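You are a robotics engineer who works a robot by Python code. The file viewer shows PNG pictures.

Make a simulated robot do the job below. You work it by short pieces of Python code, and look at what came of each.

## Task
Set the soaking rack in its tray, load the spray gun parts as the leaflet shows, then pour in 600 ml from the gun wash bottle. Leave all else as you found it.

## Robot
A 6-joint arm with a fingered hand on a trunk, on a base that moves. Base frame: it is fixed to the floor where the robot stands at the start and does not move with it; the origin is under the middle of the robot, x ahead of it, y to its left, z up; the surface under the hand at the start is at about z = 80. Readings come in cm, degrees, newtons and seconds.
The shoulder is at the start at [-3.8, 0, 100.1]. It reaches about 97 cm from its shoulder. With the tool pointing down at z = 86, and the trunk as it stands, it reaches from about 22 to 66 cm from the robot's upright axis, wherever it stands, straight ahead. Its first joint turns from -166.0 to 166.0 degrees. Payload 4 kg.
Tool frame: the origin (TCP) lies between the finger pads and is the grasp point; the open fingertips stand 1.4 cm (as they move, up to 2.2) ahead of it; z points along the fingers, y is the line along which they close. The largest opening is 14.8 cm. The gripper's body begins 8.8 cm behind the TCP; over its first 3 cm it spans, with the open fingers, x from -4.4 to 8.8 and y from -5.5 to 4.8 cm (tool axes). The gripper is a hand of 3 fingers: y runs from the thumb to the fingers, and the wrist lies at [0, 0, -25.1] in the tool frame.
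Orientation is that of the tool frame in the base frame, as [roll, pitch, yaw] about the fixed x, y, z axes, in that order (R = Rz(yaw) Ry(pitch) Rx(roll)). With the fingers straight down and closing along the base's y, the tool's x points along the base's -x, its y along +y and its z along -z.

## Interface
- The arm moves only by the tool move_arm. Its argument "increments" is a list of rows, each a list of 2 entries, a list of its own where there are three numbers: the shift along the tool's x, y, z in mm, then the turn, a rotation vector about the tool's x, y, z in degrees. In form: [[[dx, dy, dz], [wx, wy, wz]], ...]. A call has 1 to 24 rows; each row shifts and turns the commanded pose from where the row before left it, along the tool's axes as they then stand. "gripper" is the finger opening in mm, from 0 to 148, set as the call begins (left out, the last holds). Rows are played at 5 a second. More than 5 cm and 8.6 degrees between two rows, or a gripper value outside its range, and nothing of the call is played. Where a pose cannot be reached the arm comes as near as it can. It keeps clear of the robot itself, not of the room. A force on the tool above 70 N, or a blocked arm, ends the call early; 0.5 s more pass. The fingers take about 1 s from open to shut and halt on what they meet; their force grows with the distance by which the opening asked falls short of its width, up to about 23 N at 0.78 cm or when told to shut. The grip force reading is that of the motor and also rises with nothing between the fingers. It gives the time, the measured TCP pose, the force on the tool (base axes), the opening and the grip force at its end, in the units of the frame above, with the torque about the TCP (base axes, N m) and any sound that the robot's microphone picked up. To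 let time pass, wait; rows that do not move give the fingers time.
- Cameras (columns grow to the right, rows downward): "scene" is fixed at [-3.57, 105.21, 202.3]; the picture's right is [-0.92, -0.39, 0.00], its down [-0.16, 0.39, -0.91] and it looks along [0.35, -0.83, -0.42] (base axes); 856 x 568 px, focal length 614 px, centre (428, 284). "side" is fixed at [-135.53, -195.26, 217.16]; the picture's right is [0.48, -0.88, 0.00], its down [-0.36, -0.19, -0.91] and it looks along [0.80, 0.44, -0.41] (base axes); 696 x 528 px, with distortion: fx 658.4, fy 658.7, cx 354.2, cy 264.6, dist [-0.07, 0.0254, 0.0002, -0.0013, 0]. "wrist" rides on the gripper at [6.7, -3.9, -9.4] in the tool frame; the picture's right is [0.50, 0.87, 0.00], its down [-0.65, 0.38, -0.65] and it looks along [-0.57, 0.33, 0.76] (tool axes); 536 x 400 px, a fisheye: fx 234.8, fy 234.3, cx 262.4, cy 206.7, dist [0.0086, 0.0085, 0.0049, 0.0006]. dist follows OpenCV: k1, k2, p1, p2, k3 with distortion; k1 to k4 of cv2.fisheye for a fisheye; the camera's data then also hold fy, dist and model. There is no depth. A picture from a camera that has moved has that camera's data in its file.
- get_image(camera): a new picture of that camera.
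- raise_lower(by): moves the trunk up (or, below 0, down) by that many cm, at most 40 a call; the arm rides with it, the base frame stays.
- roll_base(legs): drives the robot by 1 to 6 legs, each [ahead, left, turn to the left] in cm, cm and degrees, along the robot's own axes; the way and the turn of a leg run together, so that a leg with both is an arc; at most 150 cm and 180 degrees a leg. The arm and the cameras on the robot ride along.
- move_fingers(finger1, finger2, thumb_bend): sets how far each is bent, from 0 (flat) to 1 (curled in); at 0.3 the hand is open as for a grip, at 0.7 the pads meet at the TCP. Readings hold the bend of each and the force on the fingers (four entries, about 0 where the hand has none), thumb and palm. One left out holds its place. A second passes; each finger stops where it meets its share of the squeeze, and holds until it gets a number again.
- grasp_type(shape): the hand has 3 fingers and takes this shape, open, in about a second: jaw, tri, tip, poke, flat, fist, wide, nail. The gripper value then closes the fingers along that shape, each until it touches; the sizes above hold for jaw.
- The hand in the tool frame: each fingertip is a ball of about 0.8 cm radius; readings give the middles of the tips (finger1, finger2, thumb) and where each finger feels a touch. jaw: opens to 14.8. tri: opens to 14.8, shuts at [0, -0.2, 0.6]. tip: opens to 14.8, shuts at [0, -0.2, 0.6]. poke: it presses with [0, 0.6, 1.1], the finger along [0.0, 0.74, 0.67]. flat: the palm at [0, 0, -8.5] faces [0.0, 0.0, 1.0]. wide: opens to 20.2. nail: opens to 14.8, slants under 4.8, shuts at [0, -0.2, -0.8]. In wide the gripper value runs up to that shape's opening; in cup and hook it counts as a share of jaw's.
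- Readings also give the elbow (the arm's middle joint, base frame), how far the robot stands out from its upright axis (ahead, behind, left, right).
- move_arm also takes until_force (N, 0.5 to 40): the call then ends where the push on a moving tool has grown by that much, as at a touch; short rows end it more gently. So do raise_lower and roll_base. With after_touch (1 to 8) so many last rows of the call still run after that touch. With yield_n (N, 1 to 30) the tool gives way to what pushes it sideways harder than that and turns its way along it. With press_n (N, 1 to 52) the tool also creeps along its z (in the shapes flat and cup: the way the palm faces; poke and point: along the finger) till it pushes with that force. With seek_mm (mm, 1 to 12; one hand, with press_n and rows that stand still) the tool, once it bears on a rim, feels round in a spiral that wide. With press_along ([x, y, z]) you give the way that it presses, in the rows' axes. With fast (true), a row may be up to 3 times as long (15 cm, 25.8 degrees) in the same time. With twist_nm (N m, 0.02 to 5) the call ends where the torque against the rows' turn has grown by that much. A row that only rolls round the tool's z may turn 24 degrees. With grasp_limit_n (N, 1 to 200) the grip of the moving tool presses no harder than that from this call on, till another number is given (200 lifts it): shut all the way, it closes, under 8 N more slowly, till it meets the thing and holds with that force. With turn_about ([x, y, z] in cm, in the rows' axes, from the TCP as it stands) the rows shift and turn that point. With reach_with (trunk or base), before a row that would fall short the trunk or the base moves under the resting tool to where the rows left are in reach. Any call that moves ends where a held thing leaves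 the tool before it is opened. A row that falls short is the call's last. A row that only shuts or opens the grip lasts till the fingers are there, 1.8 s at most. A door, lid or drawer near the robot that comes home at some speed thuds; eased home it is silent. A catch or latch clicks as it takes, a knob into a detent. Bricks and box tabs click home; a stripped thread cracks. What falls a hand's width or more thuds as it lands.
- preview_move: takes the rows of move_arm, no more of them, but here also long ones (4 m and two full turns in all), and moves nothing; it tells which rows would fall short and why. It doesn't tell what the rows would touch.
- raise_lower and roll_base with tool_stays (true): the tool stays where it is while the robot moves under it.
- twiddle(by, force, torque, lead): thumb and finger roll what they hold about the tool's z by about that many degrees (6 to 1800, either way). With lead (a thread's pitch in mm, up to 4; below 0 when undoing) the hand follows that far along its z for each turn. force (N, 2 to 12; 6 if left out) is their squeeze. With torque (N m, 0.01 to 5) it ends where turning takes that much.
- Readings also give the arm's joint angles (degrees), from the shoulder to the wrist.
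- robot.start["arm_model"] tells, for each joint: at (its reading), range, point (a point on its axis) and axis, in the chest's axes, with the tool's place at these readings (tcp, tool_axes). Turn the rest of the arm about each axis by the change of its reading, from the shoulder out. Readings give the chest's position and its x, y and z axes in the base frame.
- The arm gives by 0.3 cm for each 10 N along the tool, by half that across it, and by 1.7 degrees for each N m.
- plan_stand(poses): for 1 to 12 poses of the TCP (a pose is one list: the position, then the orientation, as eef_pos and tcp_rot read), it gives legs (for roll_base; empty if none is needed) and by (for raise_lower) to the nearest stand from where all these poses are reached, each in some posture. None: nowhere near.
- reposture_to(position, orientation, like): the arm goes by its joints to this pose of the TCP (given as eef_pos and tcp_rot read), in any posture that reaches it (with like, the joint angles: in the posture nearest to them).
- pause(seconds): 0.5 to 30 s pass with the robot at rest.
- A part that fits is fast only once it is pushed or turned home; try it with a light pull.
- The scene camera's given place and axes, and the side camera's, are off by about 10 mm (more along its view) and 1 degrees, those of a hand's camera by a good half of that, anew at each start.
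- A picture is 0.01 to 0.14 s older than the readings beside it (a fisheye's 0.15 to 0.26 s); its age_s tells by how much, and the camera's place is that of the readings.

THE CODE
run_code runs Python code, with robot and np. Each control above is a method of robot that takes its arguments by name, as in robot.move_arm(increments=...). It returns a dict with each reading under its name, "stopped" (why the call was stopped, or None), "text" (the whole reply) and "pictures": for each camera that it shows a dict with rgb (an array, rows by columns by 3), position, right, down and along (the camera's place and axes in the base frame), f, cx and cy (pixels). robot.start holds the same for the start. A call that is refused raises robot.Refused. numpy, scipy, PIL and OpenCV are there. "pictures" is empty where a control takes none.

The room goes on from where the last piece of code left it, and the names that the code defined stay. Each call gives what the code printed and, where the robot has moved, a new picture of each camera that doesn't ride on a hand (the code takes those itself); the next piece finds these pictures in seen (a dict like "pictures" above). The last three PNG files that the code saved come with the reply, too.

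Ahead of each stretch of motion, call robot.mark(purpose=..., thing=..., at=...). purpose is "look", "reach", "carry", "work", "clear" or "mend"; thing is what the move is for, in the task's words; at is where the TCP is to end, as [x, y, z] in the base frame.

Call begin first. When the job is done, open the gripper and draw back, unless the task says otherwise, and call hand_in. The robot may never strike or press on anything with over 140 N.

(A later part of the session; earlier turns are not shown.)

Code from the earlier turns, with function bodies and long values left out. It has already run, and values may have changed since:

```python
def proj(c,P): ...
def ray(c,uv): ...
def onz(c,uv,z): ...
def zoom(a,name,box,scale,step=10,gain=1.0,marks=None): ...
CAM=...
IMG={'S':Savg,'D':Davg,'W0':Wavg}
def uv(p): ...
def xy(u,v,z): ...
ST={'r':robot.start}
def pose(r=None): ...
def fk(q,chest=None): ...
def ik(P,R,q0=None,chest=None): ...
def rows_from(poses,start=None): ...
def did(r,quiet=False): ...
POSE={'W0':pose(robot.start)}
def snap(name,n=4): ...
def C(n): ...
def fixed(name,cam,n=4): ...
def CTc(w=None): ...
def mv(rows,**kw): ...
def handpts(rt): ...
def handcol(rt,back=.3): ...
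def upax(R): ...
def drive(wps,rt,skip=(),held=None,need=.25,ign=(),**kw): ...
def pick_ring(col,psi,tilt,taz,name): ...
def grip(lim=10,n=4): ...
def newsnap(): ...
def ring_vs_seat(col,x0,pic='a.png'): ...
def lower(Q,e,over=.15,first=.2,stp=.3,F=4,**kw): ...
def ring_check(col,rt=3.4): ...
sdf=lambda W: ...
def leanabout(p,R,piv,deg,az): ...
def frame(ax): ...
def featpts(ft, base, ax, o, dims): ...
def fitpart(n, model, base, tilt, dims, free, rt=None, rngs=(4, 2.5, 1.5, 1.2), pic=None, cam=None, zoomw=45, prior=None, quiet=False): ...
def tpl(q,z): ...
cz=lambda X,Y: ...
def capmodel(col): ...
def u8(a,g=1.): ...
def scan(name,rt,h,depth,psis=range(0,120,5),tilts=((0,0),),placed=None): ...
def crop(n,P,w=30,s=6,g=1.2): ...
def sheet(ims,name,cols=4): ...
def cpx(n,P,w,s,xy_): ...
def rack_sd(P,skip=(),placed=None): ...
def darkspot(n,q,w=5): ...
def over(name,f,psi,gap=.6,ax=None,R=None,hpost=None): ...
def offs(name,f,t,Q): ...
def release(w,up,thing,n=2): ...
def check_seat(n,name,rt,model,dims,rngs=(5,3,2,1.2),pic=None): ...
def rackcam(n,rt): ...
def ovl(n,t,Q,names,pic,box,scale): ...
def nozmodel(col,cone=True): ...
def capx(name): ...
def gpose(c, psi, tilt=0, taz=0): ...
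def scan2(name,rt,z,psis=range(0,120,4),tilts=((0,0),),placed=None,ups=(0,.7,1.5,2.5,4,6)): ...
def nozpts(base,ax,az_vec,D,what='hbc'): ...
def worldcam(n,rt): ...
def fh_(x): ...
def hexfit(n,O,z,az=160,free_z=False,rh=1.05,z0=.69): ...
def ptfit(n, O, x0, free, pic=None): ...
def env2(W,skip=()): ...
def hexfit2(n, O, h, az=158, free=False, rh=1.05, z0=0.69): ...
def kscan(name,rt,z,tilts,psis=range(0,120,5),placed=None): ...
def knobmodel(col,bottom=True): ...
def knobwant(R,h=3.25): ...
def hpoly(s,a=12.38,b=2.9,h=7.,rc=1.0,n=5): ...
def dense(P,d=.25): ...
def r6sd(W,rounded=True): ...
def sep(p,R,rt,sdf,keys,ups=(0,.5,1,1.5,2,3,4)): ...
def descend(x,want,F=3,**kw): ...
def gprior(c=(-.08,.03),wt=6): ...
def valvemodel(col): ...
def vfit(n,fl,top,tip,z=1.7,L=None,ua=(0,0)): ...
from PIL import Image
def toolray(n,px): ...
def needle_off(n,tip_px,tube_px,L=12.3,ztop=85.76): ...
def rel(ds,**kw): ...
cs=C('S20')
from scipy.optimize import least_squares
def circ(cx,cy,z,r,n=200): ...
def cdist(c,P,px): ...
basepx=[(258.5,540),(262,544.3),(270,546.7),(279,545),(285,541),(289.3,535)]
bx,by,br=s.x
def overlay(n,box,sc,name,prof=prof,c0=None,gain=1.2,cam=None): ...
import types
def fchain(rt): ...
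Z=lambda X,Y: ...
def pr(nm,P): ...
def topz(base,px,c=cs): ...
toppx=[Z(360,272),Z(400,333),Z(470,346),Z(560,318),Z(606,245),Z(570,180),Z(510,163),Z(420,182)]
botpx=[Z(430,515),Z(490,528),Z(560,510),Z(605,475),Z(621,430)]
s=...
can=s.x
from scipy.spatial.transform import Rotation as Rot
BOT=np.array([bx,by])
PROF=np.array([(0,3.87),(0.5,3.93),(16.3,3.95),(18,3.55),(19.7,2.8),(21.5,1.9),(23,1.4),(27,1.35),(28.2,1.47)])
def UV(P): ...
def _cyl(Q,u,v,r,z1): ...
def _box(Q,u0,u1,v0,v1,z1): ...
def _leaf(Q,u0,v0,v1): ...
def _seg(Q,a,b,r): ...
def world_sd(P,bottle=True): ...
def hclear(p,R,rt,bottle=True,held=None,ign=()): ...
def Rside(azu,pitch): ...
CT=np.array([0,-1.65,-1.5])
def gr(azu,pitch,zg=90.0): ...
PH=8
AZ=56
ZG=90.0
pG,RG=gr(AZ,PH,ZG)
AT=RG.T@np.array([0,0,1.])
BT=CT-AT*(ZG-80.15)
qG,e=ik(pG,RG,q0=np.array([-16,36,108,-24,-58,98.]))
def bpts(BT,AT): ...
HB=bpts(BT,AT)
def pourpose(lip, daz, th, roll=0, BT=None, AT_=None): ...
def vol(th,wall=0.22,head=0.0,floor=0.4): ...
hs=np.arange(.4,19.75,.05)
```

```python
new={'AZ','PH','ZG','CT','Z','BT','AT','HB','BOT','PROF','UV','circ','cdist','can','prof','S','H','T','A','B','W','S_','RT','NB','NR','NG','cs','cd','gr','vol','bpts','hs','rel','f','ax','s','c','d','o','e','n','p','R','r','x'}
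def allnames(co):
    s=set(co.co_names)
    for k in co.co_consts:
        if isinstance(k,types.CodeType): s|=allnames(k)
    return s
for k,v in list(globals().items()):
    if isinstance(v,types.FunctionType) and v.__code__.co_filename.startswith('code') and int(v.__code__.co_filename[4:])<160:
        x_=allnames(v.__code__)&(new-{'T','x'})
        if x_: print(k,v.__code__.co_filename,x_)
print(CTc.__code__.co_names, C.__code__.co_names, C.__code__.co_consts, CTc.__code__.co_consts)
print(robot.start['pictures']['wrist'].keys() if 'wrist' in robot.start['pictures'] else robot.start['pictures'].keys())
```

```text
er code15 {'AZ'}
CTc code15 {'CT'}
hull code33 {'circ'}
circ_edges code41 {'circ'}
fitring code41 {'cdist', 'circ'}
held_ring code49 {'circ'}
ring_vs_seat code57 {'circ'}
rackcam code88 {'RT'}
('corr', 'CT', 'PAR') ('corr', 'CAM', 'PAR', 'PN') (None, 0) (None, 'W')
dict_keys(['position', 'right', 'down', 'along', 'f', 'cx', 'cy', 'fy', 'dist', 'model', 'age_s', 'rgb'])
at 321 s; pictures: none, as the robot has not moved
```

```python
AZ={'1':30,'2':150,'t':270}
GC=np.array([0,-1.65,-1.5]); GAZ=56
p_,R_=POSE['W133']; c_=CAM['W133']
CT=dict(c_); CT['position']=R_.T@(np.array(c_['position'])-p_)
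for k in ('right','down','along'): CT[k]=R_.T@np.array(c_[k])
print(np.round(CTc()['position'],2), np.round(handpts(8.2)[0][[0,18,36]],2))
def gr(azu,pitch,zg=90.0):
    R=Rside(azu,pitch); return np.r_[BOT,zg]-R@GC,R
for daz in (-90,-105,-120,-135):
    for roll in (0,20):
        q0=np.array([-20,10,125,60,-70,90.]); out=[]
        for th,z in ((0.01,112),(55,100.3),(75,92.5),(92,89)):
            p,R=pourpose(xy(46,-12.5,z),daz,th,roll)
            if th<1: p=p+np.array(xy(14*np.cos(np.radians(daz+180)),14*np.sin(np.radians(daz+180)),0))
            q,e=ik(p,R,q0=q0); q0=q
            print(daz,roll,th,np.round(uv(p),1),np.round(q),round(e,2),hclear(p,R,6.4,False,HB)[:2])
```

```text
[  7.34  -4.32 -10.62] [[ 7.1  4.1  0.6]
 [-7.1  4.1  0.6]
 [-0.  -8.2  0.6]]
-90 0 0.01 [47.5  1.2 93.4] [ -18.   20.  172.   39. -102.  101.] 0.0 [(3.7, 'bench', 'held'), (4.21, 'handle-7', '22')]
-90 0 55 [47.5  2.5 89.4] [ -11.   42.  169.   30. -125.  163.] 0.0 [(1.92, 'bench', 'held'), (2.59, 'handle-7', '12')]
-90 0 75 [47.5  5.3 87.4] [ -19.   49.  164.   39. -126.  188.] 0.0 [(1.71, 'bench', '20'), (2.37, 'handle-7', 'held')]
-90 0 92 [47.5  6.1 89.3] [ -21.   45.  165.   41. -126.  204.] 0.0 [(0.96, 'handle-7', 'held'), (3.94, 'bench', 'palm')]
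-90 20 0.01 [46.8  0.7 93.4] [-36.  18. 161.  75. -91.  96.] 0.0 [(3.7, 'bench', 'held'), (4.18, 'handle-7', '20')]
-90 20 55 [46.8  2.3 89. ] [-26.  14. 168.  49. -81. 152.] 0.0 [(1.92, 'bench', 'held'), (2.44, 'handle-7', '10')]
-90 20 75 [46.8  5.2 87. ] [-24.  21. 167.  40. -86. 176.] 0.0 [(1.56, 'bench', '20'), (2.37, 'handle-7', 'held')]
-90 20 92 [46.8  6.1 88.9] [-20.  17. 170.  29. -88. 191.] 0.0 [(0.96, 'handle-7', 'held'), (4.07, 'tray', 'held')]
-105 0 0.01 [51.   0.3 93.4] [-23.  17. 161.  58. -90.  94.] 0.0 [(3.7, 'bench', 'held'), (3.88, 'tray', '20')]
-105 0 55 [51.3  1.6 89.4] [ -20.   33.  160.   50. -104.  160.] 0.0 [(1.92, 'bench', 'held'), (2.57, 'handle-7', '11')]
-105 0 75 [52.1  4.3 87.4] [ -23.   40.  155.   52. -107.  182.] 0.0 [(1.71, 'bench', '20'), (2.23, 'handle-7', 'held')]
-105 0 92 [52.2  5.  89.3] [ -24.   37.  155.   53. -107.  197.] 0.0 [(0.92, 'handle-7', 'held'), (3.92, 'tray', 'held')]
-105 20 0.01 [50.2  0.1 93.4] [-31.  19. 148.  85. -87.  86.] 0.0 [(3.7, 'bench', 'held'), (3.96, 'handle-7', '20')]
-105 20 55 [50.6  1.5 89. ] [-26.  14. 156.  66. -74. 144.] 0.0 [(1.92, 'bench', 'held'), (2.22, 'handle-7', '10')]
-105 20 75 [51.4  4.4 87. ] [-25.  19. 156.  56. -75. 169.] 0.0 [(1.56, 'bench', '20'), (2.23, 'handle-7', 'held')]
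-105 20 92 [51.6  5.2 88.9] [-23.  16. 158.  48. -77. 186.] 0.0 [(0.92, 'handle-7', 'held'), (3.92, 'tray', 'held')]
-120 0 0.01 [54.1 -1.4 93.4] [-22.  18. 149.  72. -85.  86.] 0.0 [(3.03, 'tray', '20'), (3.7, 'bench', 'held')]
-120 0 55 [54.8 -0.3 89.4] [-20.  30. 149.  63. -93. 152.] 0.0 [(1.92, 'bench', 'held'), (2.67, 'handle-7', '12')]
-120 0 75 [56.2  2.2 87.4] [-21.  36. 144.  63. -96. 173.] 0.0 [(1.71, 'bench', '20'), (1.77, 'tray', '10')]
-120 0 92 [56.6  2.8 89.3] [-22.  34. 143.  64. -98. 188.] 0.0 [(1.1, 'handle-7', 'held'), (3.1, 'tray', '10')]
-120 20 0.01 [53.3 -1.4 93.4] [-25.  22. 135.  95. -88.  77.] 0.0 [(3.14, 'tray', 'held'), (3.7, 'bench', 'held')]
-120 20 55 [54.1 -0.1 89. ] [-22.  17. 144.  80. -71. 135.] 0.0 [(1.92, 'bench', 'held'), (2.63, 'handle-7', '10')]
-120 20 75 [55.6  2.4 87. ] [-22.  21. 144.  71. -71. 160.] 0.0 [(1.56, 'bench', '20'), (2.04, 'block', 'held')]
-120 20 92 [56.   3.2 88.9] [-21.  18. 147.  63. -72. 178.] 0.0 [(1.1, 'handle-7', 'held'), (3.5, 'tray', 'held')]
-135 0 0.01 [56.7 -3.9 93.4] [-18.  21. 137.  83. -84.  78.] 0.0 [(1.28, 'tray', 'held'), (3.45, 'block', 'held')]
-135 0 55 [57.7 -2.9 89.4] [-17.  30. 138.  75. -88. 143.] 0.0 [(0.2, 'block', 'held'), (1.92, 'bench', 'held')]
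-135 0 75 [59.7 -0.9 87.4] [-17.  36. 132.  74. -91. 164.] 0.0 [(-0.68, 'block', 'held'), (0.79, 'tray', '10')]
-135 0 92 [60.2 -0.4 89.3] [-17.  35. 132.  74. -93. 179.] 0.0 [(1.56, 'handle-7', 'held'), (1.87, 'block', '20')]
-135 20 0.01 [56.  -3.7 93.4] [-18.  26. 122. 103. -90.  70.] 0.0 [(1.28, 'tray', 'held'), (3.45, 'block', 'held')]
-135 20 55 [57.  -2.6 89. ] [-17.  21. 132.  92. -72. 128.] 0.0 [(0.2, 'block', 'held'), (1.92, 'bench', 'held')]
-135 20 75 [59.1 -0.6 87. ] [-17.  24. 132.  84. -70. 152.] 0.0 [(-0.68, 'block', 'held'), (0.42, 'tray', '10')]
-135 20 92 [59.7  0.  88.9] [-17.  21. 135.  77. -70. 170.] 0.0 [(1.56, 'handle-7', 'held'), (2.0, 'block', '20')]
at 321 s; pictures: none, as the robot has not moved
```

```python
AM_=robot.start['arm_model']; LIM=np.array([AM_['range'][i] for i in (0,1,3,4,5,6)])
def marg(q): return np.minimum(q-LIM[:,0],LIM[:,1]-q)
def ikb(p,R,db,q0): return ik(p-np.array([db[0],db[1],0]),R,q0=q0)
res=[]
for dx in (0,-6,-12,-18,-24):
  for dy in (-16,-8,0,8):
    qg,eg=ikb(pG,RG,(dx,dy),qG)
    if eg>.01: continue
    for daz in (-105,-120,-128):
      for roll in (0,15,30):
        q0=np.array([-20,25,125,60,-80,150.]); m=marg(qg).min(); 
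        for th,z in ((55,100.5),(75,92.8),(95,89.5)):
            p,R=pourpose(xy(46,-12.5,z),daz,th,roll); q,e=ikb(p,R,(dx,dy),q0); q0=q; m=min(m,marg(q).min())
        res.append((round(m,1),dx,dy,daz,roll,np.round(qg).tolist(),np.round(q).tolist()))
res.sort(reverse=True)
for dx in (0,-6,-12,-18,-24):
    for r_ in [x for x in res if x[1]==dx][:5]: print(r_)
```

```text
(np.float64(10.0), 0, -16, -128, 30, [-32.0, 43.0, 94.0, -4.0, -48.0, 86.0], [-40.0, 18.0, 128.0, 96.0, -69.0, 162.0])
(np.float64(7.9), 0, -16, -120, 30, [-32.0, 43.0, 94.0, -4.0, -48.0, 86.0], [-44.0, 16.0, 133.0, 91.0, -67.0, 164.0])
(np.float64(6.7), 0, -8, -128, 30, [-25.0, 39.0, 102.0, -14.0, -53.0, 92.0], [-30.0, 13.0, 136.0, 86.0, -63.0, 165.0])
(np.float64(3.8), 0, -8, -120, 30, [-25.0, 39.0, 102.0, -14.0, -53.0, 92.0], [-33.0, 11.0, 141.0, 80.0, -62.0, 168.0])
(np.float64(3.3), 0, -16, -105, 30, [-32.0, 43.0, 94.0, -4.0, -48.0, 86.0], [-50.0, 12.0, 143.0, 81.0, -65.0, 169.0])
(np.float64(16.2), -6, -16, -128, 30, [-29.0, 48.0, 80.0, -10.0, -40.0, 91.0], [-35.0, 22.0, 118.0, 94.0, -66.0, 156.0])
(np.float64(13.6), -6, -16, -120, 30, [-29.0, 48.0, 80.0, -10.0, -40.0, 91.0], [-38.0, 19.0, 124.0, 88.0, -64.0, 158.0])
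(np.float64(12.8), -6, -8, -128, 30, [-22.0, 44.0, 90.0, -19.0, -46.0, 97.0], [-25.0, 17.0, 126.0, 85.0, -60.0, 159.0])
(np.float64(9.4), -6, -8, -120, 30, [-22.0, 44.0, 90.0, -19.0, -46.0, 97.0], [-28.0, 15.0, 132.0, 78.0, -59.0, 163.0])
(np.float64(9.4), -6, -16, -128, 15, [-29.0, 48.0, 80.0, -10.0, -40.0, 91.0], [-37.0, 30.0, 117.0, 88.0, -81.0, 163.0])
(np.float64(22.8), -12, -16, -128, 30, [-27.0, 55.0, 64.0, -17.0, -31.0, 98.0], [-31.0, 26.0, 108.0, 94.0, -64.0, 149.0])
(np.float64(19.8), -12, -16, -120, 30, [-27.0, 55.0, 64.0, -17.0, -31.0, 98.0], [-33.0, 24.0, 114.0, 88.0, -61.0, 152.0])
(np.float64(19.4), -12, -8, -128, 30, [-20.0, 50.0, 74.0, -25.0, -38.0, 104.0], [-22.0, 22.0, 115.0, 86.0, -58.0, 153.0])
(np.float64(16.0), -12, 0, -128, 30, [-13.0, 47.0, 81.0, -34.0, -44.0, 109.0], [-12.0, 19.0, 120.0, 76.0, -51.0, 156.0])
(np.float64(15.9), -12, -16, -128, 15, [-27.0, 55.0, 64.0, -17.0, -31.0, 98.0], [-33.0, 34.0, 107.0, 86.0, -78.0, 156.0])
(np.float64(30.2), -18, -16, -128, 30, [-25.0, 67.0, 38.0, -35.0, -19.0, 117.0], [-28.0, 32.0, 96.0, 95.0, -62.0, 142.0])
(np.float64(26.9), -18, -8, -128, 30, [-19.0, 59.0, 54.0, -37.0, -29.0, 117.0], [-20.0, 28.0, 103.0, 88.0, -56.0, 145.0])
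(np.float64(26.7), -18, -16, -120, 30, [-25.0, 67.0, 38.0, -35.0, -19.0, 117.0], [-30.0, 29.0, 103.0, 89.0, -58.0, 145.0])
(np.float64(23.8), -18, 0, -128, 30, [-12.0, 55.0, 62.0, -43.0, -37.0, 121.0], [-10.0, 25.0, 108.0, 80.0, -49.0, 148.0])
(np.float64(22.9), -18, -16, -128, 15, [-25.0, 67.0, 38.0, -35.0, -19.0, 117.0], [-29.0, 39.0, 95.0, 85.0, -76.0, 149.0])
(np.float64(26.6), -24, 8, -128, 30, [-5.0, 66.0, 39.0, -66.0, -35.0, 145.0], [-1.0, 31.0, 96.0, 79.0, -40.0, 141.0])
(np.float64(23.8), -24, 0, -120, 30, [-11.0, 70.0, 30.0, -67.0, -27.0, 148.0], [-10.0, 28.0, 102.0, 75.0, -43.0, 146.0])
(np.float64(23.8), -24, 0, -128, 30, [-11.0, 70.0, 30.0, -67.0, -27.0, 148.0], [-9.0, 32.0, 94.0, 86.0, -47.0, 139.0])
(np.float64(21.8), -24, 8, -120, 30, [-5.0, 66.0, 39.0, -66.0, -35.0, 145.0], [-1.0, 27.0, 104.0, 66.0, -37.0, 150.0])
(np.float64(21.6), -24, 0, -128, 15, [-11.0, 70.0, 30.0, -67.0, -27.0, 148.0], [-11.0, 38.0, 95.0, 72.0, -62.0, 150.0])
at 321 s; pictures: none, as the robot has not moved
```

```python
fG=np.array([np.cos(np.radians(GAZ-20)),np.sin(np.radians(GAZ-20)),0]); UP=np.array([0,0,1.])
for back,up in ((11,10),(9,8.5),(7,6.5),(5,4.2),(3,2),(1.5,.7),(0,0)):
    p=pG-back*fG+up*UP; q,e=ik(p,RG,q0=qG); print(back,up,np.round(q),hclear(p,RG,8.2)[:4])
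pP=pG-11*fG+10.5*UP; qP,e=ik(pP,RG,q0=qG)
q0=ik(*pose())[0]
def jpath(qs,n,ease=True):
    from scipy.interpolate import CubicSpline
    qs=np.array(qs); s=np.linspace(0,1,len(qs)); cs_=CubicSpline(s,qs,bc_type='natural')
    t=np.arange(1,n+1)/n
    if ease: t=0.72*t+0.28*(3*t**2-2*t**3)
    return cs_(t)
qm=(q0+qP)/2+np.array([0,-8,-3,0,0,0])
QS=jpath([q0,qm,qP],23)
prev=pose()
for i,q in enumerate(QS):
    p,R,pts=fk(q); rt=min(8.2,2+i*1.3)
    print(i,np.round(q),np.round(uv(p),1),round(np.linalg.norm(p-prev[0]),1),round(np.degrees(Rot.from_matrix(prev[1].T@R).magnitude()),1),hclear(p,R,rt)[:2]); prev=(p,R)
```

```text
11 10 [-11.  13. 129. -30. -58. 101.] [(3.05, 'can1', '20'), (4.66, 'dneedle', 't1'), (6.49, 'bottle', '20'), (9.98, 'dbrass', 't0')]
9 8.5 [-12.  17. 126. -28. -58. 100.] [(2.44, 'can1', '20'), (3.47, 'dneedle', 't2'), (4.81, 'bottle', 't0'), (8.67, 'dbrass', 't0')]
7 6.5 [-13.  22. 123. -27. -58.  99.] [(2.03, 'dneedle', 't2'), (2.39, 'can1', '20'), (3.23, 'bottle', 't0'), (7.06, 'dbrass', 't1')]
5 4.2 [-14.  26. 119. -25. -59.  98.] [(1.88, 'dneedle', 't2'), (2.0, 'bottle', '20'), (2.62, 'can1', '21'), (5.35, 'dknob', 'palm')]
3 2 [-15.  31. 115. -24. -59.  97.] [(1.12, 'bottle', '20'), (2.19, 'dneedle', 'palm'), (2.93, 'can1', '21'), (3.56, 'bench', '20')]
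1.5 0.7 [-16.  34. 112. -24. -59.  97.] [(0.58, 'bottle', '11'), (2.14, 'dneedle', 'palm'), (2.26, 'bench', '20'), (2.89, 'can1', 'palm')]
0 0 [-16.  36. 109. -23. -58.  97.] [(0.29, 'bottle', '12'), (1.56, 'bench', '20'), (2.37, 'dneedle', 'palm'), (2.48, 'can1', 'palm')]
0 [ 47.   0. 112.   8.  56. -75.] [ 52.1 -23.6  97.6] 1.6 5.0 [(1.05, 'needles', 't0'), (9.93, 'parts', '10')]
1 [ 45.  -0. 112.   7.  52. -68.] [ 53.9 -23.3  97.7] 1.8 5.4 [(1.42, 'needles', 't0'), (9.95, 'parts', '10')]
2 [ 43.  -1. 112.   5.  48. -61.] [ 55.9 -22.8  98. ] 2.0 5.8 [(1.86, 'needles', 't0'), (10.22, 'parts', 't0')]
3 [ 40.  -1. 113.   4.  43. -54.] [ 58.  -22.1  98.4] 2.3 6.2 [(2.26, 'needles', 't0'), (10.33, 'parts', 't0')]
4 [ 38.  -1. 113.   2.  38. -46.] [ 60.2 -21.   98.9] 2.5 6.5 [(2.71, 'needles', 't0'), (10.4, 'parts', 't0')]
5 [ 35.  -2. 114.   0.  33. -38.] [ 62.4 -19.6  99.5] 2.7 6.7 [(3.7, 'needles', 't0'), (10.57, 'parts', 't0')]
6 [ 32.  -2. 114.  -2.  27. -30.] [ 64.6 -17.9 100.3] 2.9 7.0 [(6.27, 'needles', 't0'), (11.53, 'parts', 't0')]
7 [ 29.  -2. 115.  -4.  22. -21.] [ 66.7 -15.8 101.1] 3.1 7.2 [(9.42, 'needles', 't0'), (10.89, 'leaf1', '10')]
8 [ 26.  -2. 115.  -5.  16. -12.] [ 68.7 -13.2 101.8] 3.3 7.4 [(9.69, 'leaf1', '10'), (12.22, 'block', 't0')]
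9 [ 23.  -2. 116.  -7.  10.  -3.] [ 70.4 -10.4 102.5] 3.4 7.6 [(8.88, 'leaf1', '10'), (12.13, 'block', 't0')]
10 [ 21.  -2. 117.  -9.   5.   6.] [ 71.7  -7.1 103.1] 3.5 7.8 [(8.46, 'leaf1', '10'), (12.1, 'block', 't0')]
11 [ 18.  -1. 118. -11.  -1.  15.] [ 72.7  -3.7 103.5] 3.6 8.0 [(8.31, 'leaf1', '20'), (12.06, 'block', 't0')]
12 [ 15.  -0. 119. -13.  -7.  24.] [ 73.3   0.  103.6] 3.8 8.1 [(7.58, 'leaf1', '20'), (12.03, 'block', 't0')]
13 [ 12.   1. 120. -15. -13.  33.] [ 73.5   3.9 103.5] 3.9 8.3 [(6.92, 'leaf1', '20'), (12.03, 'block', 't0')]
14 [  9.   2. 121. -17. -18.  41.] [ 73.2   7.8 103.3] 3.9 8.5 [(6.39, 'leaf1', '20'), (11.75, 'can1', 't0')]
15 [  6.   3. 122. -19. -24.  50.] [ 72.5  11.7 103. ] 4.0 8.6 [(6.28, 'leaf1', '20'), (7.75, 'can1', 't0')]
16 [  3.   5. 123. -21. -29.  59.] [ 71.3  15.5 102.5] 4.0 8.7 [(5.17, 'can1', 't0'), (8.15, 'leaf1', '20')]
17 [  0.   6. 124. -22. -35.  67.] [ 69.8  19.2 102.1] 4.0 8.8 [(4.68, 'can1', 't0'), (11.42, 'leaf1', '20')]
18 [ -2.   7. 125. -24. -40.  74.] [ 68.   22.6 101.6] 3.9 8.7 [(5.51, 'can1', 't0'), (8.99, 'bottle', 't0')]
19 [ -5.   9. 126. -26. -44.  82.] [ 65.9  25.7 101.2] 3.8 8.6 [(3.85, 'can1', '20'), (6.1, 'bottle', 't0')]
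20 [ -7.  10. 127. -27. -49.  89.] [ 63.7  28.5 100.8] 3.6 8.3 [(2.28, 'can1', '20'), (4.75, 'bottle', 't0')]
21 [ -9.  11. 128. -29. -53.  95.] [ 61.4  30.9 100.5] 3.4 8.0 [(1.51, 'can1', '20'), (5.15, 'bottle', 't0')]
22 [-11.  13. 129. -30. -57. 101.] [ 59.1  32.9 100.3] 3.1 7.5 [(3.21, 'can1', '20'), (5.16, 'dneedle', 't1')]
at 321 s; pictures: none, as the robot has not moved
```

```python
from scipy.interpolate import CubicSpline
pP=pG-11.5*fG+12.0*UP; qP,e=ik(pP,RG,q0=qG)
p0,R0=pose(); q0=ik(p0,R0)[0]
def jp(s): return q0+(qP-q0)*s+np.array([0,-13,-1,0,0,0])*np.sin(np.pi*s**0.85)*(1)
ss=np.linspace(0,1,400); Rs=[fk(jp(s))[1] for s in ss]; Ps=np.array([fk(jp(s))[0] for s in ss])
ang=np.array([np.degrees(Rot.from_matrix(a.T@b).magnitude()) for a,b in zip(Rs[:-1],Rs[1:])]); dl=np.linalg.norm(np.diff(Ps,axis=0),axis=1)
cost=np.r_[0,np.cumsum(np.maximum(ang/8.6,dl/5))]; print(cost[-1],ang.sum(),dl.sum())
w=np.r_[.5,.85,np.ones(20),.8,.45]; tt=np.cumsum(w)/w.sum()*cost[-1]
PS=[fk(jp(np.interp(t,cost,ss)))[:2] for t in tt]
off=p0-fk(q0)[0]
prev=(p0,R0)
for i,(p,R) in enumerate(PS):
    print(i,np.round(uv(p),1),round(np.linalg.norm(p-prev[0]),1),round(np.degrees(Rot.from_matrix(prev[1].T@R).magnitude()),1),hclear(p,R,min(8.2,2+(i+1)*1.3))[:2]); prev=(p,R)
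rows=rows_from(PS)
print(robot.preview_move(increments=rows)['text'])
# branch test: same swing (coarser) and on to an in-plane pose that only the wanted wrist posture reaches
pT,RT_=fk(np.array([-16,20,120,0,-55,90.]))[:2]
print(robot.preview_move(increments=rows_from(PS[1::2]+[(pT,RT_)]))['text'])
```

```text
20.539386819261924 176.63872664565247 72.56524977028135
0 [ 51.6 -23.5  98.3] 1.3 3.9 [(2.23, 'needles', 't0'), (10.51, 'handle-32', 't0')]
1 [ 53.4 -23.1  99.3] 2.1 6.6 [(3.03, 'needles', 't0'), (11.2, 'handle-32', 't0')]
2 [ 55.6 -22.4 100.5] 2.6 7.8 [(3.72, 'needles', 't0'), (12.2, 'handle-32', 't0')]
3 [ 57.8 -21.4 101.6] 2.7 7.8 [(4.19, 'needles', 't0'), (13.03, 'parts', 't0')]
4 [ 60.1 -20.  102.8] 2.9 7.8 [(4.62, 'needles', 't0'), (13.38, 'parts', 't0')]
5 [ 62.2 -18.4 103.9] 3.0 7.8 [(6.16, 'needles', 't0'), (14.09, 'parts', 't0')]
6 [ 64.3 -16.3 105. ] 3.1 7.8 [(8.59, 'needles', 't0'), (14.95, 'leaf1', '10')]
7 [ 66.2 -14.  105.8] 3.2 7.8 [(11.64, 'needles', 't0'), (13.8, 'leaf1', '10')]
8 [ 67.8 -11.3 106.5] 3.2 7.8 [(12.98, 'leaf1', '10'), (15.08, 'needles', 't0')]
9 [ 69.3  -8.3 107. ] 3.3 7.8 [(12.49, 'leaf1', '10'), (15.94, 'block', 't0')]
10 [ 70.4  -5.1 107.2] 3.4 7.8 [(12.28, 'leaf1', '10'), (15.77, 'block', 't0')]
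11 [ 71.1  -1.8 107.3] 3.4 7.8 [(11.68, 'leaf1', '20'), (15.58, 'block', 't0')]
12 [ 71.6   1.7 107.1] 3.5 7.8 [(10.81, 'leaf1', '20'), (15.4, 'block', 't0')]
13 [ 71.6   5.2 106.8] 3.5 7.8 [(10.0, 'leaf1', '20'), (15.25, 'block', 't0')]
14 [ 71.4   8.7 106.4] 3.5 7.8 [(9.33, 'leaf1', '20'), (12.44, 'can1', 't0')]
15 [ 70.8  12.1 105.8] 3.5 7.8 [(9.08, 'leaf1', '20'), (9.57, 'can1', 't0')]
16 [ 69.8  15.4 105.2] 3.5 7.8 [(7.89, 'can1', 't0'), (10.22, 'leaf1', '20')]
17 [ 68.7  18.6 104.6] 3.5 7.8 [(7.45, 'can1', 't0'), (12.53, 'leaf1', '20')]
18 [ 67.2  21.7 104. ] 3.4 7.8 [(7.9, 'can1', 't0'), (10.28, 'bottle', 't0')]
19 [ 65.5  24.6 103.4] 3.4 7.8 [(6.55, 'can1', '20'), (7.66, 'bottle', 't0')]
20 [ 63.6  27.3 102.8] 3.3 7.8 [(4.58, 'can1', '20'), (6.13, 'bottle', 't0')]
21 [ 61.6  29.7 102.3] 3.3 7.8 [(3.41, 'can1', '20'), (6.03, 'bottle', 't0')]
22 [ 59.8  31.6 102. ] 2.6 6.3 [(3.4, 'can1', '20'), (6.48, 'dneedle', 't0')]
23 [ 58.8  32.5 101.8] 1.4 3.5 [(4.1, 'can1', '20'), (6.62, 'dneedle', 't0')]
every row is in reach
fingertips at the last pose, as now bent (base frame): [[67.3, 10.5, 103.3], [67.0, 10.3, 100.5], [65.8, 12.2, 101.9]]
would fall short: row 6, 7, 8, 13 (row 6: the arm can't take that pose from this posture; short by 2.1 cm and 5.0 degrees; another posture of the arm reaches the last pose; with reach_with the robot looks for a place from which the rows are in reach)
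fingertips at the last pose, as now bent (base frame): [[75.6, 7.0, 100.8], [75.2, 7.1, 98.0], [74.8, 9.3, 99.6]]
at 321 s; pictures: scene, side
```

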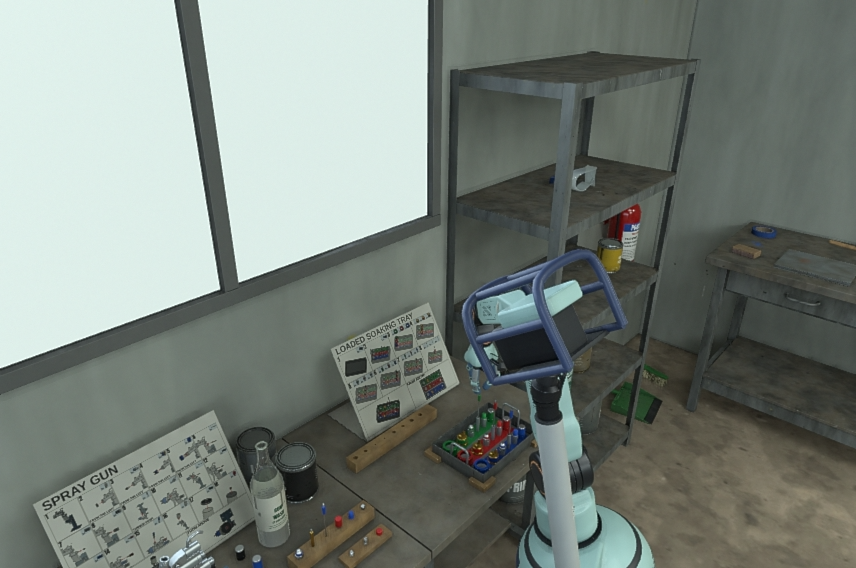

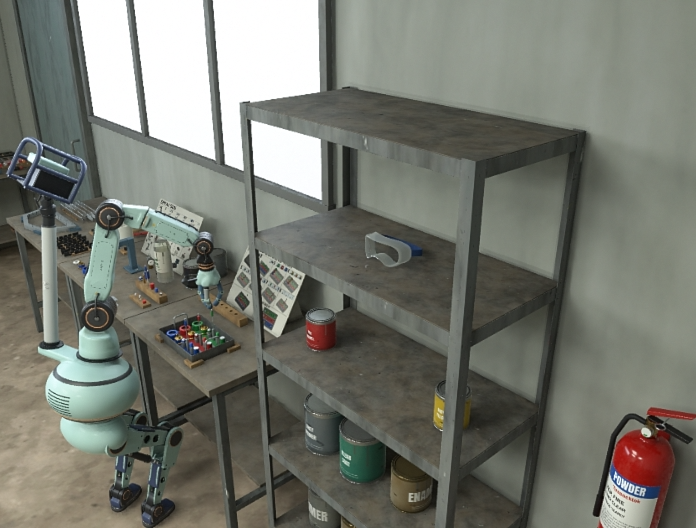

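```python
print(robot.preview_move(increments=rows_from(PS[:21]+[PS[23],(pT,RT_)]))['text'])
for i in range(9,15):
    print(i,np.round(jp(np.interp(tt[i],cost,ss)),1))
print(ST['r']['joint angles'],q0)
```

```text
every row is in reach
fingertips at the last pose, as now bent (base frame): [[75.5, 7.1, 100.8], [75.2, 7.1, 98.0], [74.8, 9.3, 99.6]]
9 [ 21.8  -8.  118.7  -9.    7.7   2.7]
10 [ 18.9  -7.4 119.6 -10.9   2.   11.8]
11 [ 16.   -6.5 120.5 -12.9  -3.5  20.6]
12 [ 13.2  -5.3 121.5 -14.8  -8.9  29.1]
13 [ 10.5  -4.1 122.4 -16.6 -14.2  37.5]
14 [  7.9  -2.7 123.2 -18.4 -19.2  45.5]
[49.1, 0.5, 0.0, 111.7, 9.5, 60.2, -81.0] [ 49.08   0.72 111.3    9.43  60.31 -80.84]
at 321 s; pictures: scene, side
```

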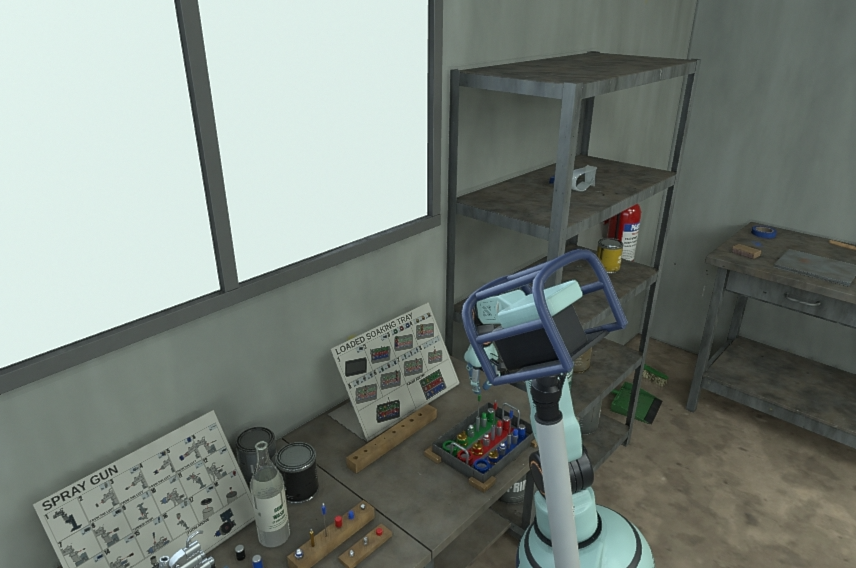

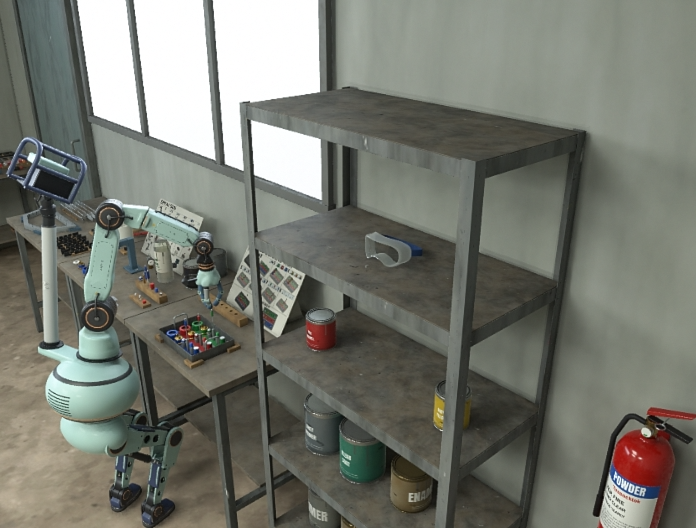

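```python
robot.mark(purpose='reach',thing='gun wash bottle',at=[float(x) for x in pG])
r=mv(rows,gripper=148)
r=robot.pause(seconds=3); did(r)
n=newsnap(); print(n, pP)
Image.fromarray(u8(IMG[n])).resize((1072,800),Image.LANCZOS).save('w.png')
```

```text
t 326.3 pos [ 66.23  10.79 101.96] uv [58.55 32.79] psi 112.2 zax [0.8, 0.584, -0.141] F [-0.7, -0.2, -0.5] T [-0.03, -0.02, -0.02] w 14.82 gf 0.1 ff [0.1, 0.0, 0.1, 0.0, 0.1, 0.0] q [-11.3, 9.7, 0.0, 129.9, -30.6, -54.9, 102.9] STOP: None
   > joints allow a turn about the tool's z of: [70.0, -270.0]
   > stops so far: 1
t 329.3 pos [ 66.34  10.73 101.95] uv [58.67 32.77] psi 112.1 zax [0.8, 0.583, -0.143] F [-0.6, -0.2, -0.1] T [0.03, 0.0, 0.02] w 14.82 gf 0.2 ff [0.1, 0.1, 0.0, 0.0, 0.1, 0.1] q [-11.2, 9.7, 0.0, 129.9, -30.7, -54.9, 102.9] STOP: None
   > mean force: [0.0, 0.24, -0.11]
   > stops so far: 1
W136 [ 66.41  10.45 101.79]
at 329 s; pictures: scene, side, w.png
```

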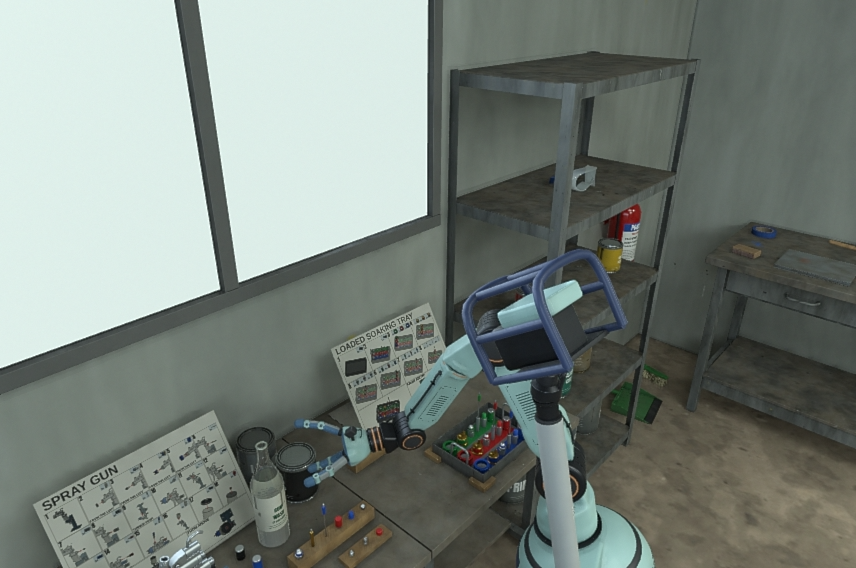

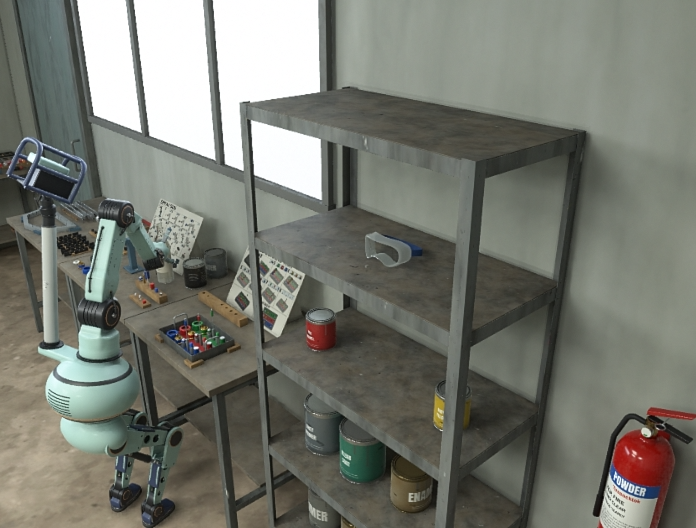

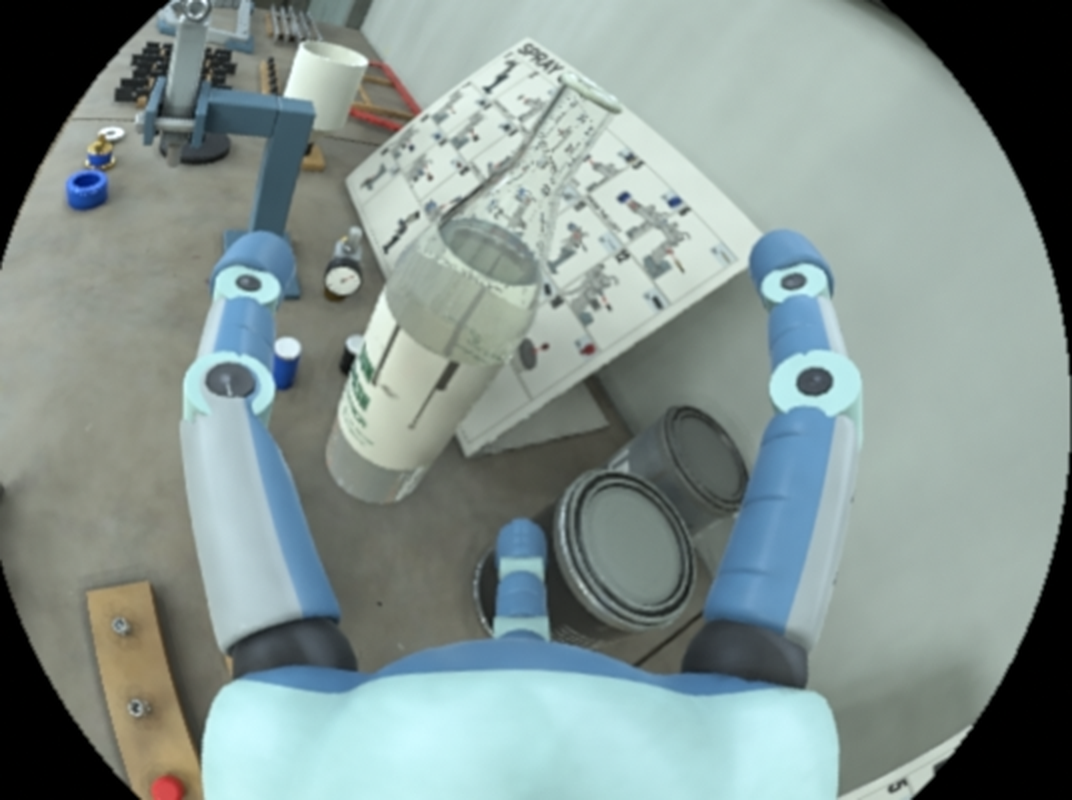

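```python
snap('W137',8); fixed('S21','scene',n=8); fixed('D21','side',n=8)
n='W137'
zoom(IMG[n],'z1.png',(185,25,325,190),7,10,1.0)
zoom(IMG[n],'z2.png',(150,130,280,260),8,10,1.0)
overlay(n,(150,25,325,260),4,'z3.png',prof=[(r,80.15+h) for h,r in PROF]+[(2.6,99.9)],gain=1.0)
```

```text
at 329 s; pictures: z1.png, z2.png, z3.png
```

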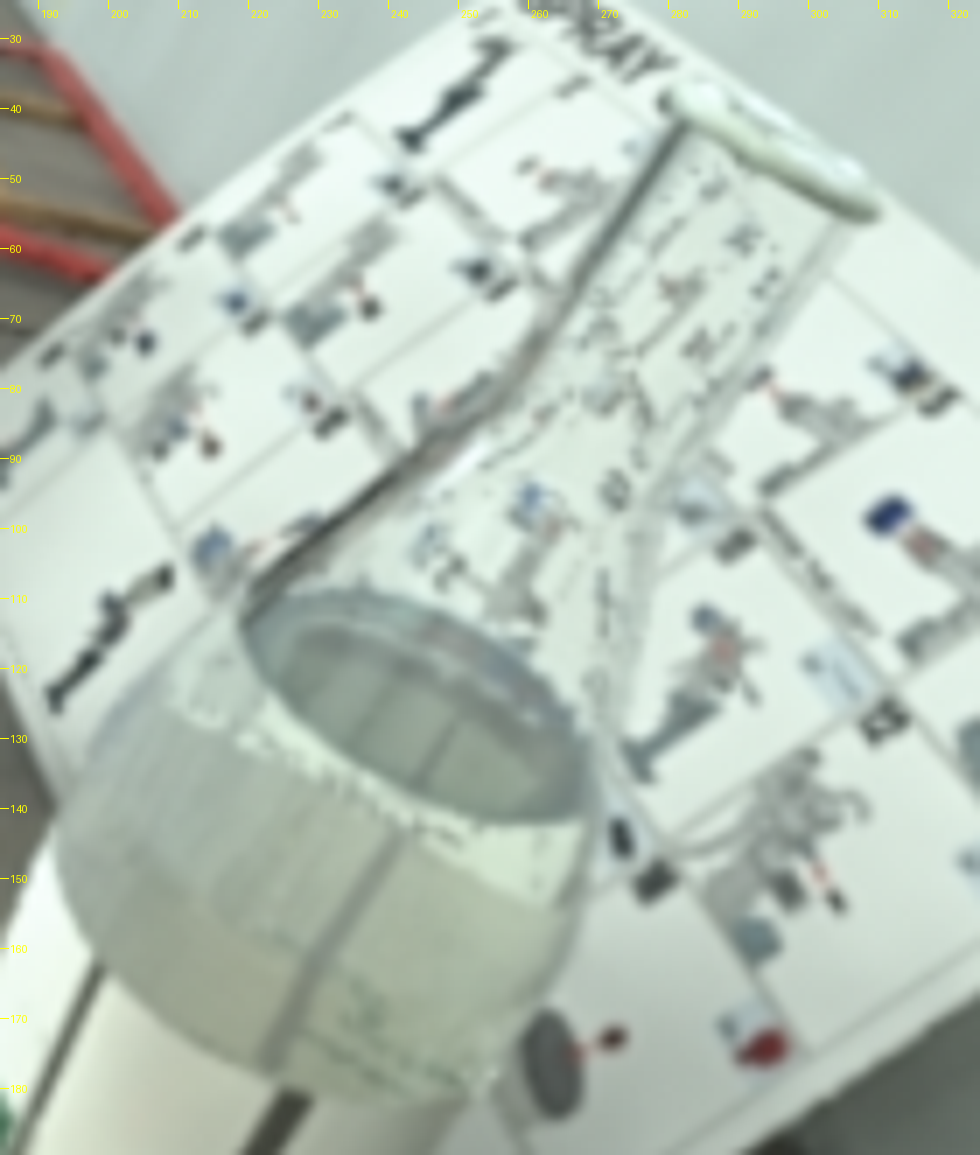

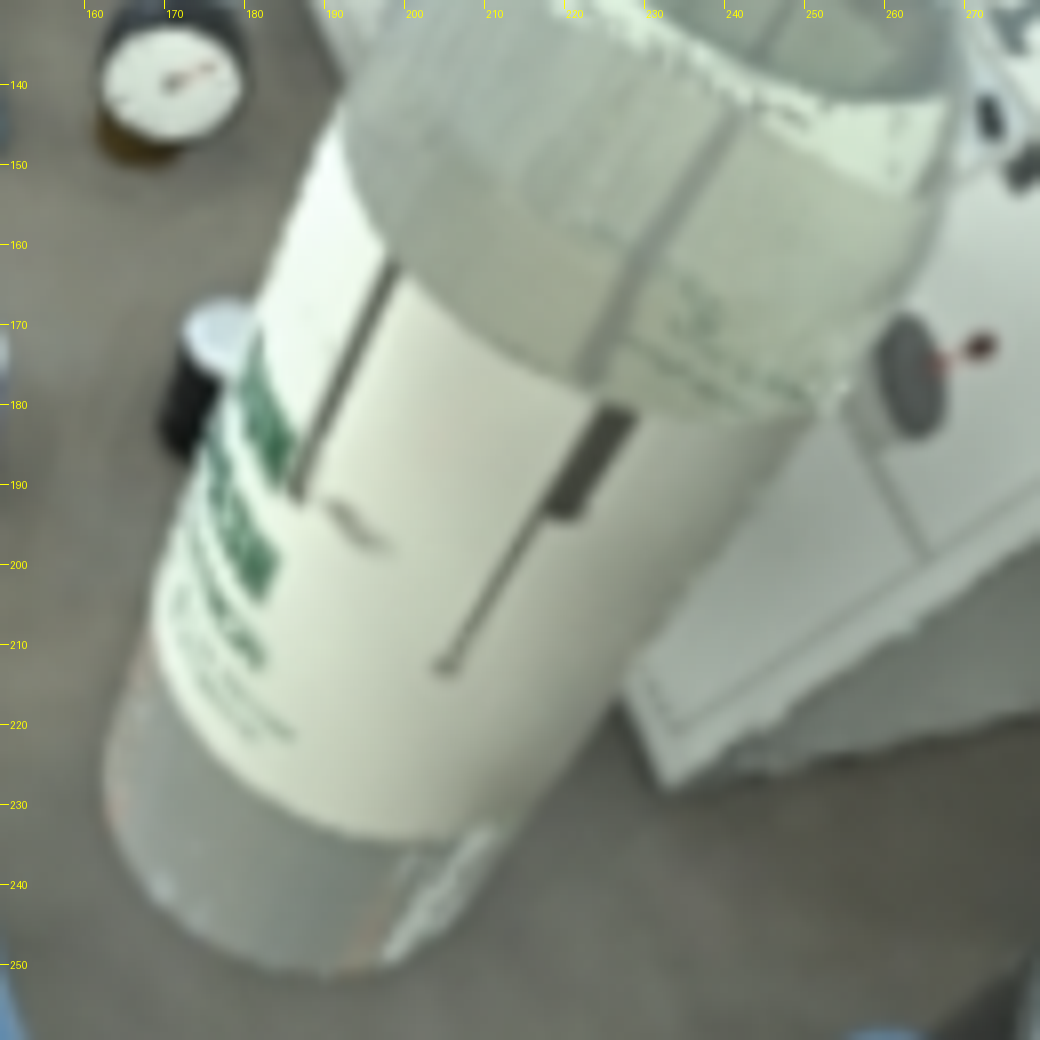

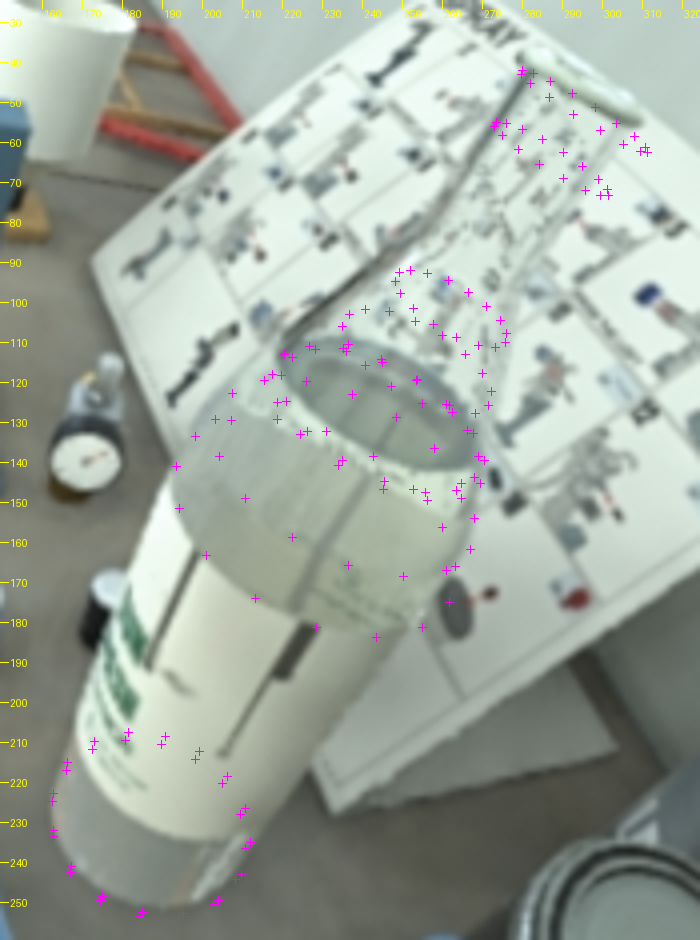

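```python
cw=C('W137')
A1=lambda L:[(185+X/7-.5,25+Y/7-.5) for X,Y in L]; A2=lambda L:[(150+X/8-.5,130+Y/8-.5) for X,Y in L]
Lsil=A1([(680,120),(570,290),(520,360),(490,395),(420,455),(330,520),(255,585),(160,650),(100,730),(60,810)])+A2([(335,110),(260,300),(200,450),(152,600),(120,700)])
Rsil=A1([(850,225),(790,310),(720,410),(680,480),(655,560),(630,690),(605,790),(590,900),(560,980),(510,1060)])+A2([(810,430),(720,550),(625,680),(530,820)])
base=A2([(104,770),(120,850),(170,915),(250,960),(330,975),(400,960),(460,910)])
ltop=A2([(340,130),(360,220),(410,285),(500,345),(580,388),(700,418),(810,422)]); lbot=A2([(153,620),(180,705),(240,775),(320,822),(410,842),(500,825)])
liq=A1([(240,622),(270,680),(340,745),(420,800),(500,822),(582,815),(585,760),(540,690),(460,622),(360,590),(290,595)])
def sild(c,pxs,cen):
    o=np.array(c['position']); out=[]
    for px in pxs:
        d=np.array(ray(c,px)).ravel(); dh=d[:2]/np.linalg.norm(d[:2]); w=np.array(cen)-o[:2]; t=w@dh/np.linalg.norm(d[:2]); out.append((abs(w[0]*dh[1]-w[1]*dh[0]),o[2]+t*d[2]))
    return np.array(out)
def resb(x):
    cx,cy,r,zt,zb,rb,zl,rl=x
    return np.r_[cdist(cw,circ(cx,cy,80.3,rb,1500),base),cdist(cw,circ(cx,cy,zt,r,1500),ltop),cdist(cw,circ(cx,cy,zb,r,1500),lbot),cdist(cw,circ(cx,cy,zl,rl,1500),liq)*.7,
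        8*(sild(cw,Lsil[-5:]+Rsil[-4:],(cx,cy))[:,0]-r),
        2*cdist(cs,circ(cx,cy,80.3,rb,1500),basepx),2*cdist(cs,circ(cx,cy,zt,r,1500),[(256,497.3),(264,498.6),(272,496.5),(279,492.3)]),2*cdist(cs,circ(cx,cy,zb,r,1500),[(258,529),(266,531.6),(276,530.3),(285,524.5)])]
s=least_squares(resb,[bx,by,3.95,96,85.5,3.87,100,2.6],diff_step=1e-4); print(np.round(s.x,2)); print(np.round(s.fun,1))
cen=s.x[:2]
print(np.round(sild(cw,Lsil,cen),2).tolist()); print(np.round(sild(cw,Rsil,cen),2).tolist()); print('lip',np.round(sild(cw,A1([(665,100),(880,215),(690,85),(870,190)]),cen),2).tolist())
hs=np.linspace(80.2,109,145); env=[]
for side in (Lsil,Rsil):
    o=np.array(cw['position']); rr=[]
    for px in side:
        d=np.array(ray(cw,px)).ravel(); P=o+np.outer((hs-o[2])/d[2],d); rr.append(np.hypot(P[:,0]-cen[0],P[:,1]-cen[1]))
    env.append(np.min(rr,axis=0))
for i in range(70,145,3): print(round(hs[i],1),round(env[0][i],2),round(env[1][i],2))
```

```text
[ 73.55  17.95   3.82  96.14  85.49   3.75 100.25   2.53]
[ 0.3  0.3  0.5  0.7  0.2  0.2  0.5  0.1  0.5  0.2  1.2  1.   0.9  1.6  0.3  0.9  1.2  1.2  0.7  0.1  1.1  0.4  0.9  0.1  0.2  1.   0.2  0.3  0.2  0.4  0.9
  0.2 -0.   0.3 -0.4 -0.7 -0.2 -0.3 -0.2  0.6  0.8  0.9  0.3  0.5  0.8  2.   0.2  0.7  0.3  0.9  0.7  0.1  0.8  2. ]
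[[1.15, 108.46], [1.14, 106.03], [1.2, 104.95], [1.29, 104.37], [1.65, 103.24], [2.23, 101.91], [2.7, 100.62], [3.45, 99.19], [3.74, 97.65], [3.81, 96.11], [3.85, 95.68], [3.82, 92.08], [3.86, 88.68], [3.77, 84.65], [3.73, 81.45]]
[[1.1, 108.49], [1.11, 107.24], [1.12, 105.73], [1.21, 104.71], [1.52, 103.65], [2.21, 102.0], [2.71, 100.62], [3.42, 99.17], [3.76, 97.86], [3.88, 96.21], [3.79, 94.9], [3.78, 92.14], [3.8, 88.67], [3.89, 84.24]]
lip [[1.41, 108.57], [1.3, 108.79], [1.27, 108.87], [1.04, 108.96]]
94.2 4.3 3.89
94.8 4.01 3.79
95.4 3.86 3.84
96.0 3.81 3.89
96.6 3.86 3.92
97.2 3.8 3.89
97.8 3.75 3.76
98.4 3.7 3.66
99.0 3.46 3.43
99.6 3.35 3.37
100.2 2.82 2.83
100.8 2.72 2.73
101.4 2.51 2.6
102.0 2.24 2.21
102.6 2.38 2.59
103.2 1.65 1.99
103.8 2.21 1.58
104.4 1.29 1.58
105.0 1.21 1.55
105.6 2.14 1.24
106.2 1.36 2.18
106.8 3.49 2.78
107.4 5.97 1.44
108.0 4.28 4.52
108.6 1.7 1.49
at 329 s; pictures: none, as the robot has not moved
```

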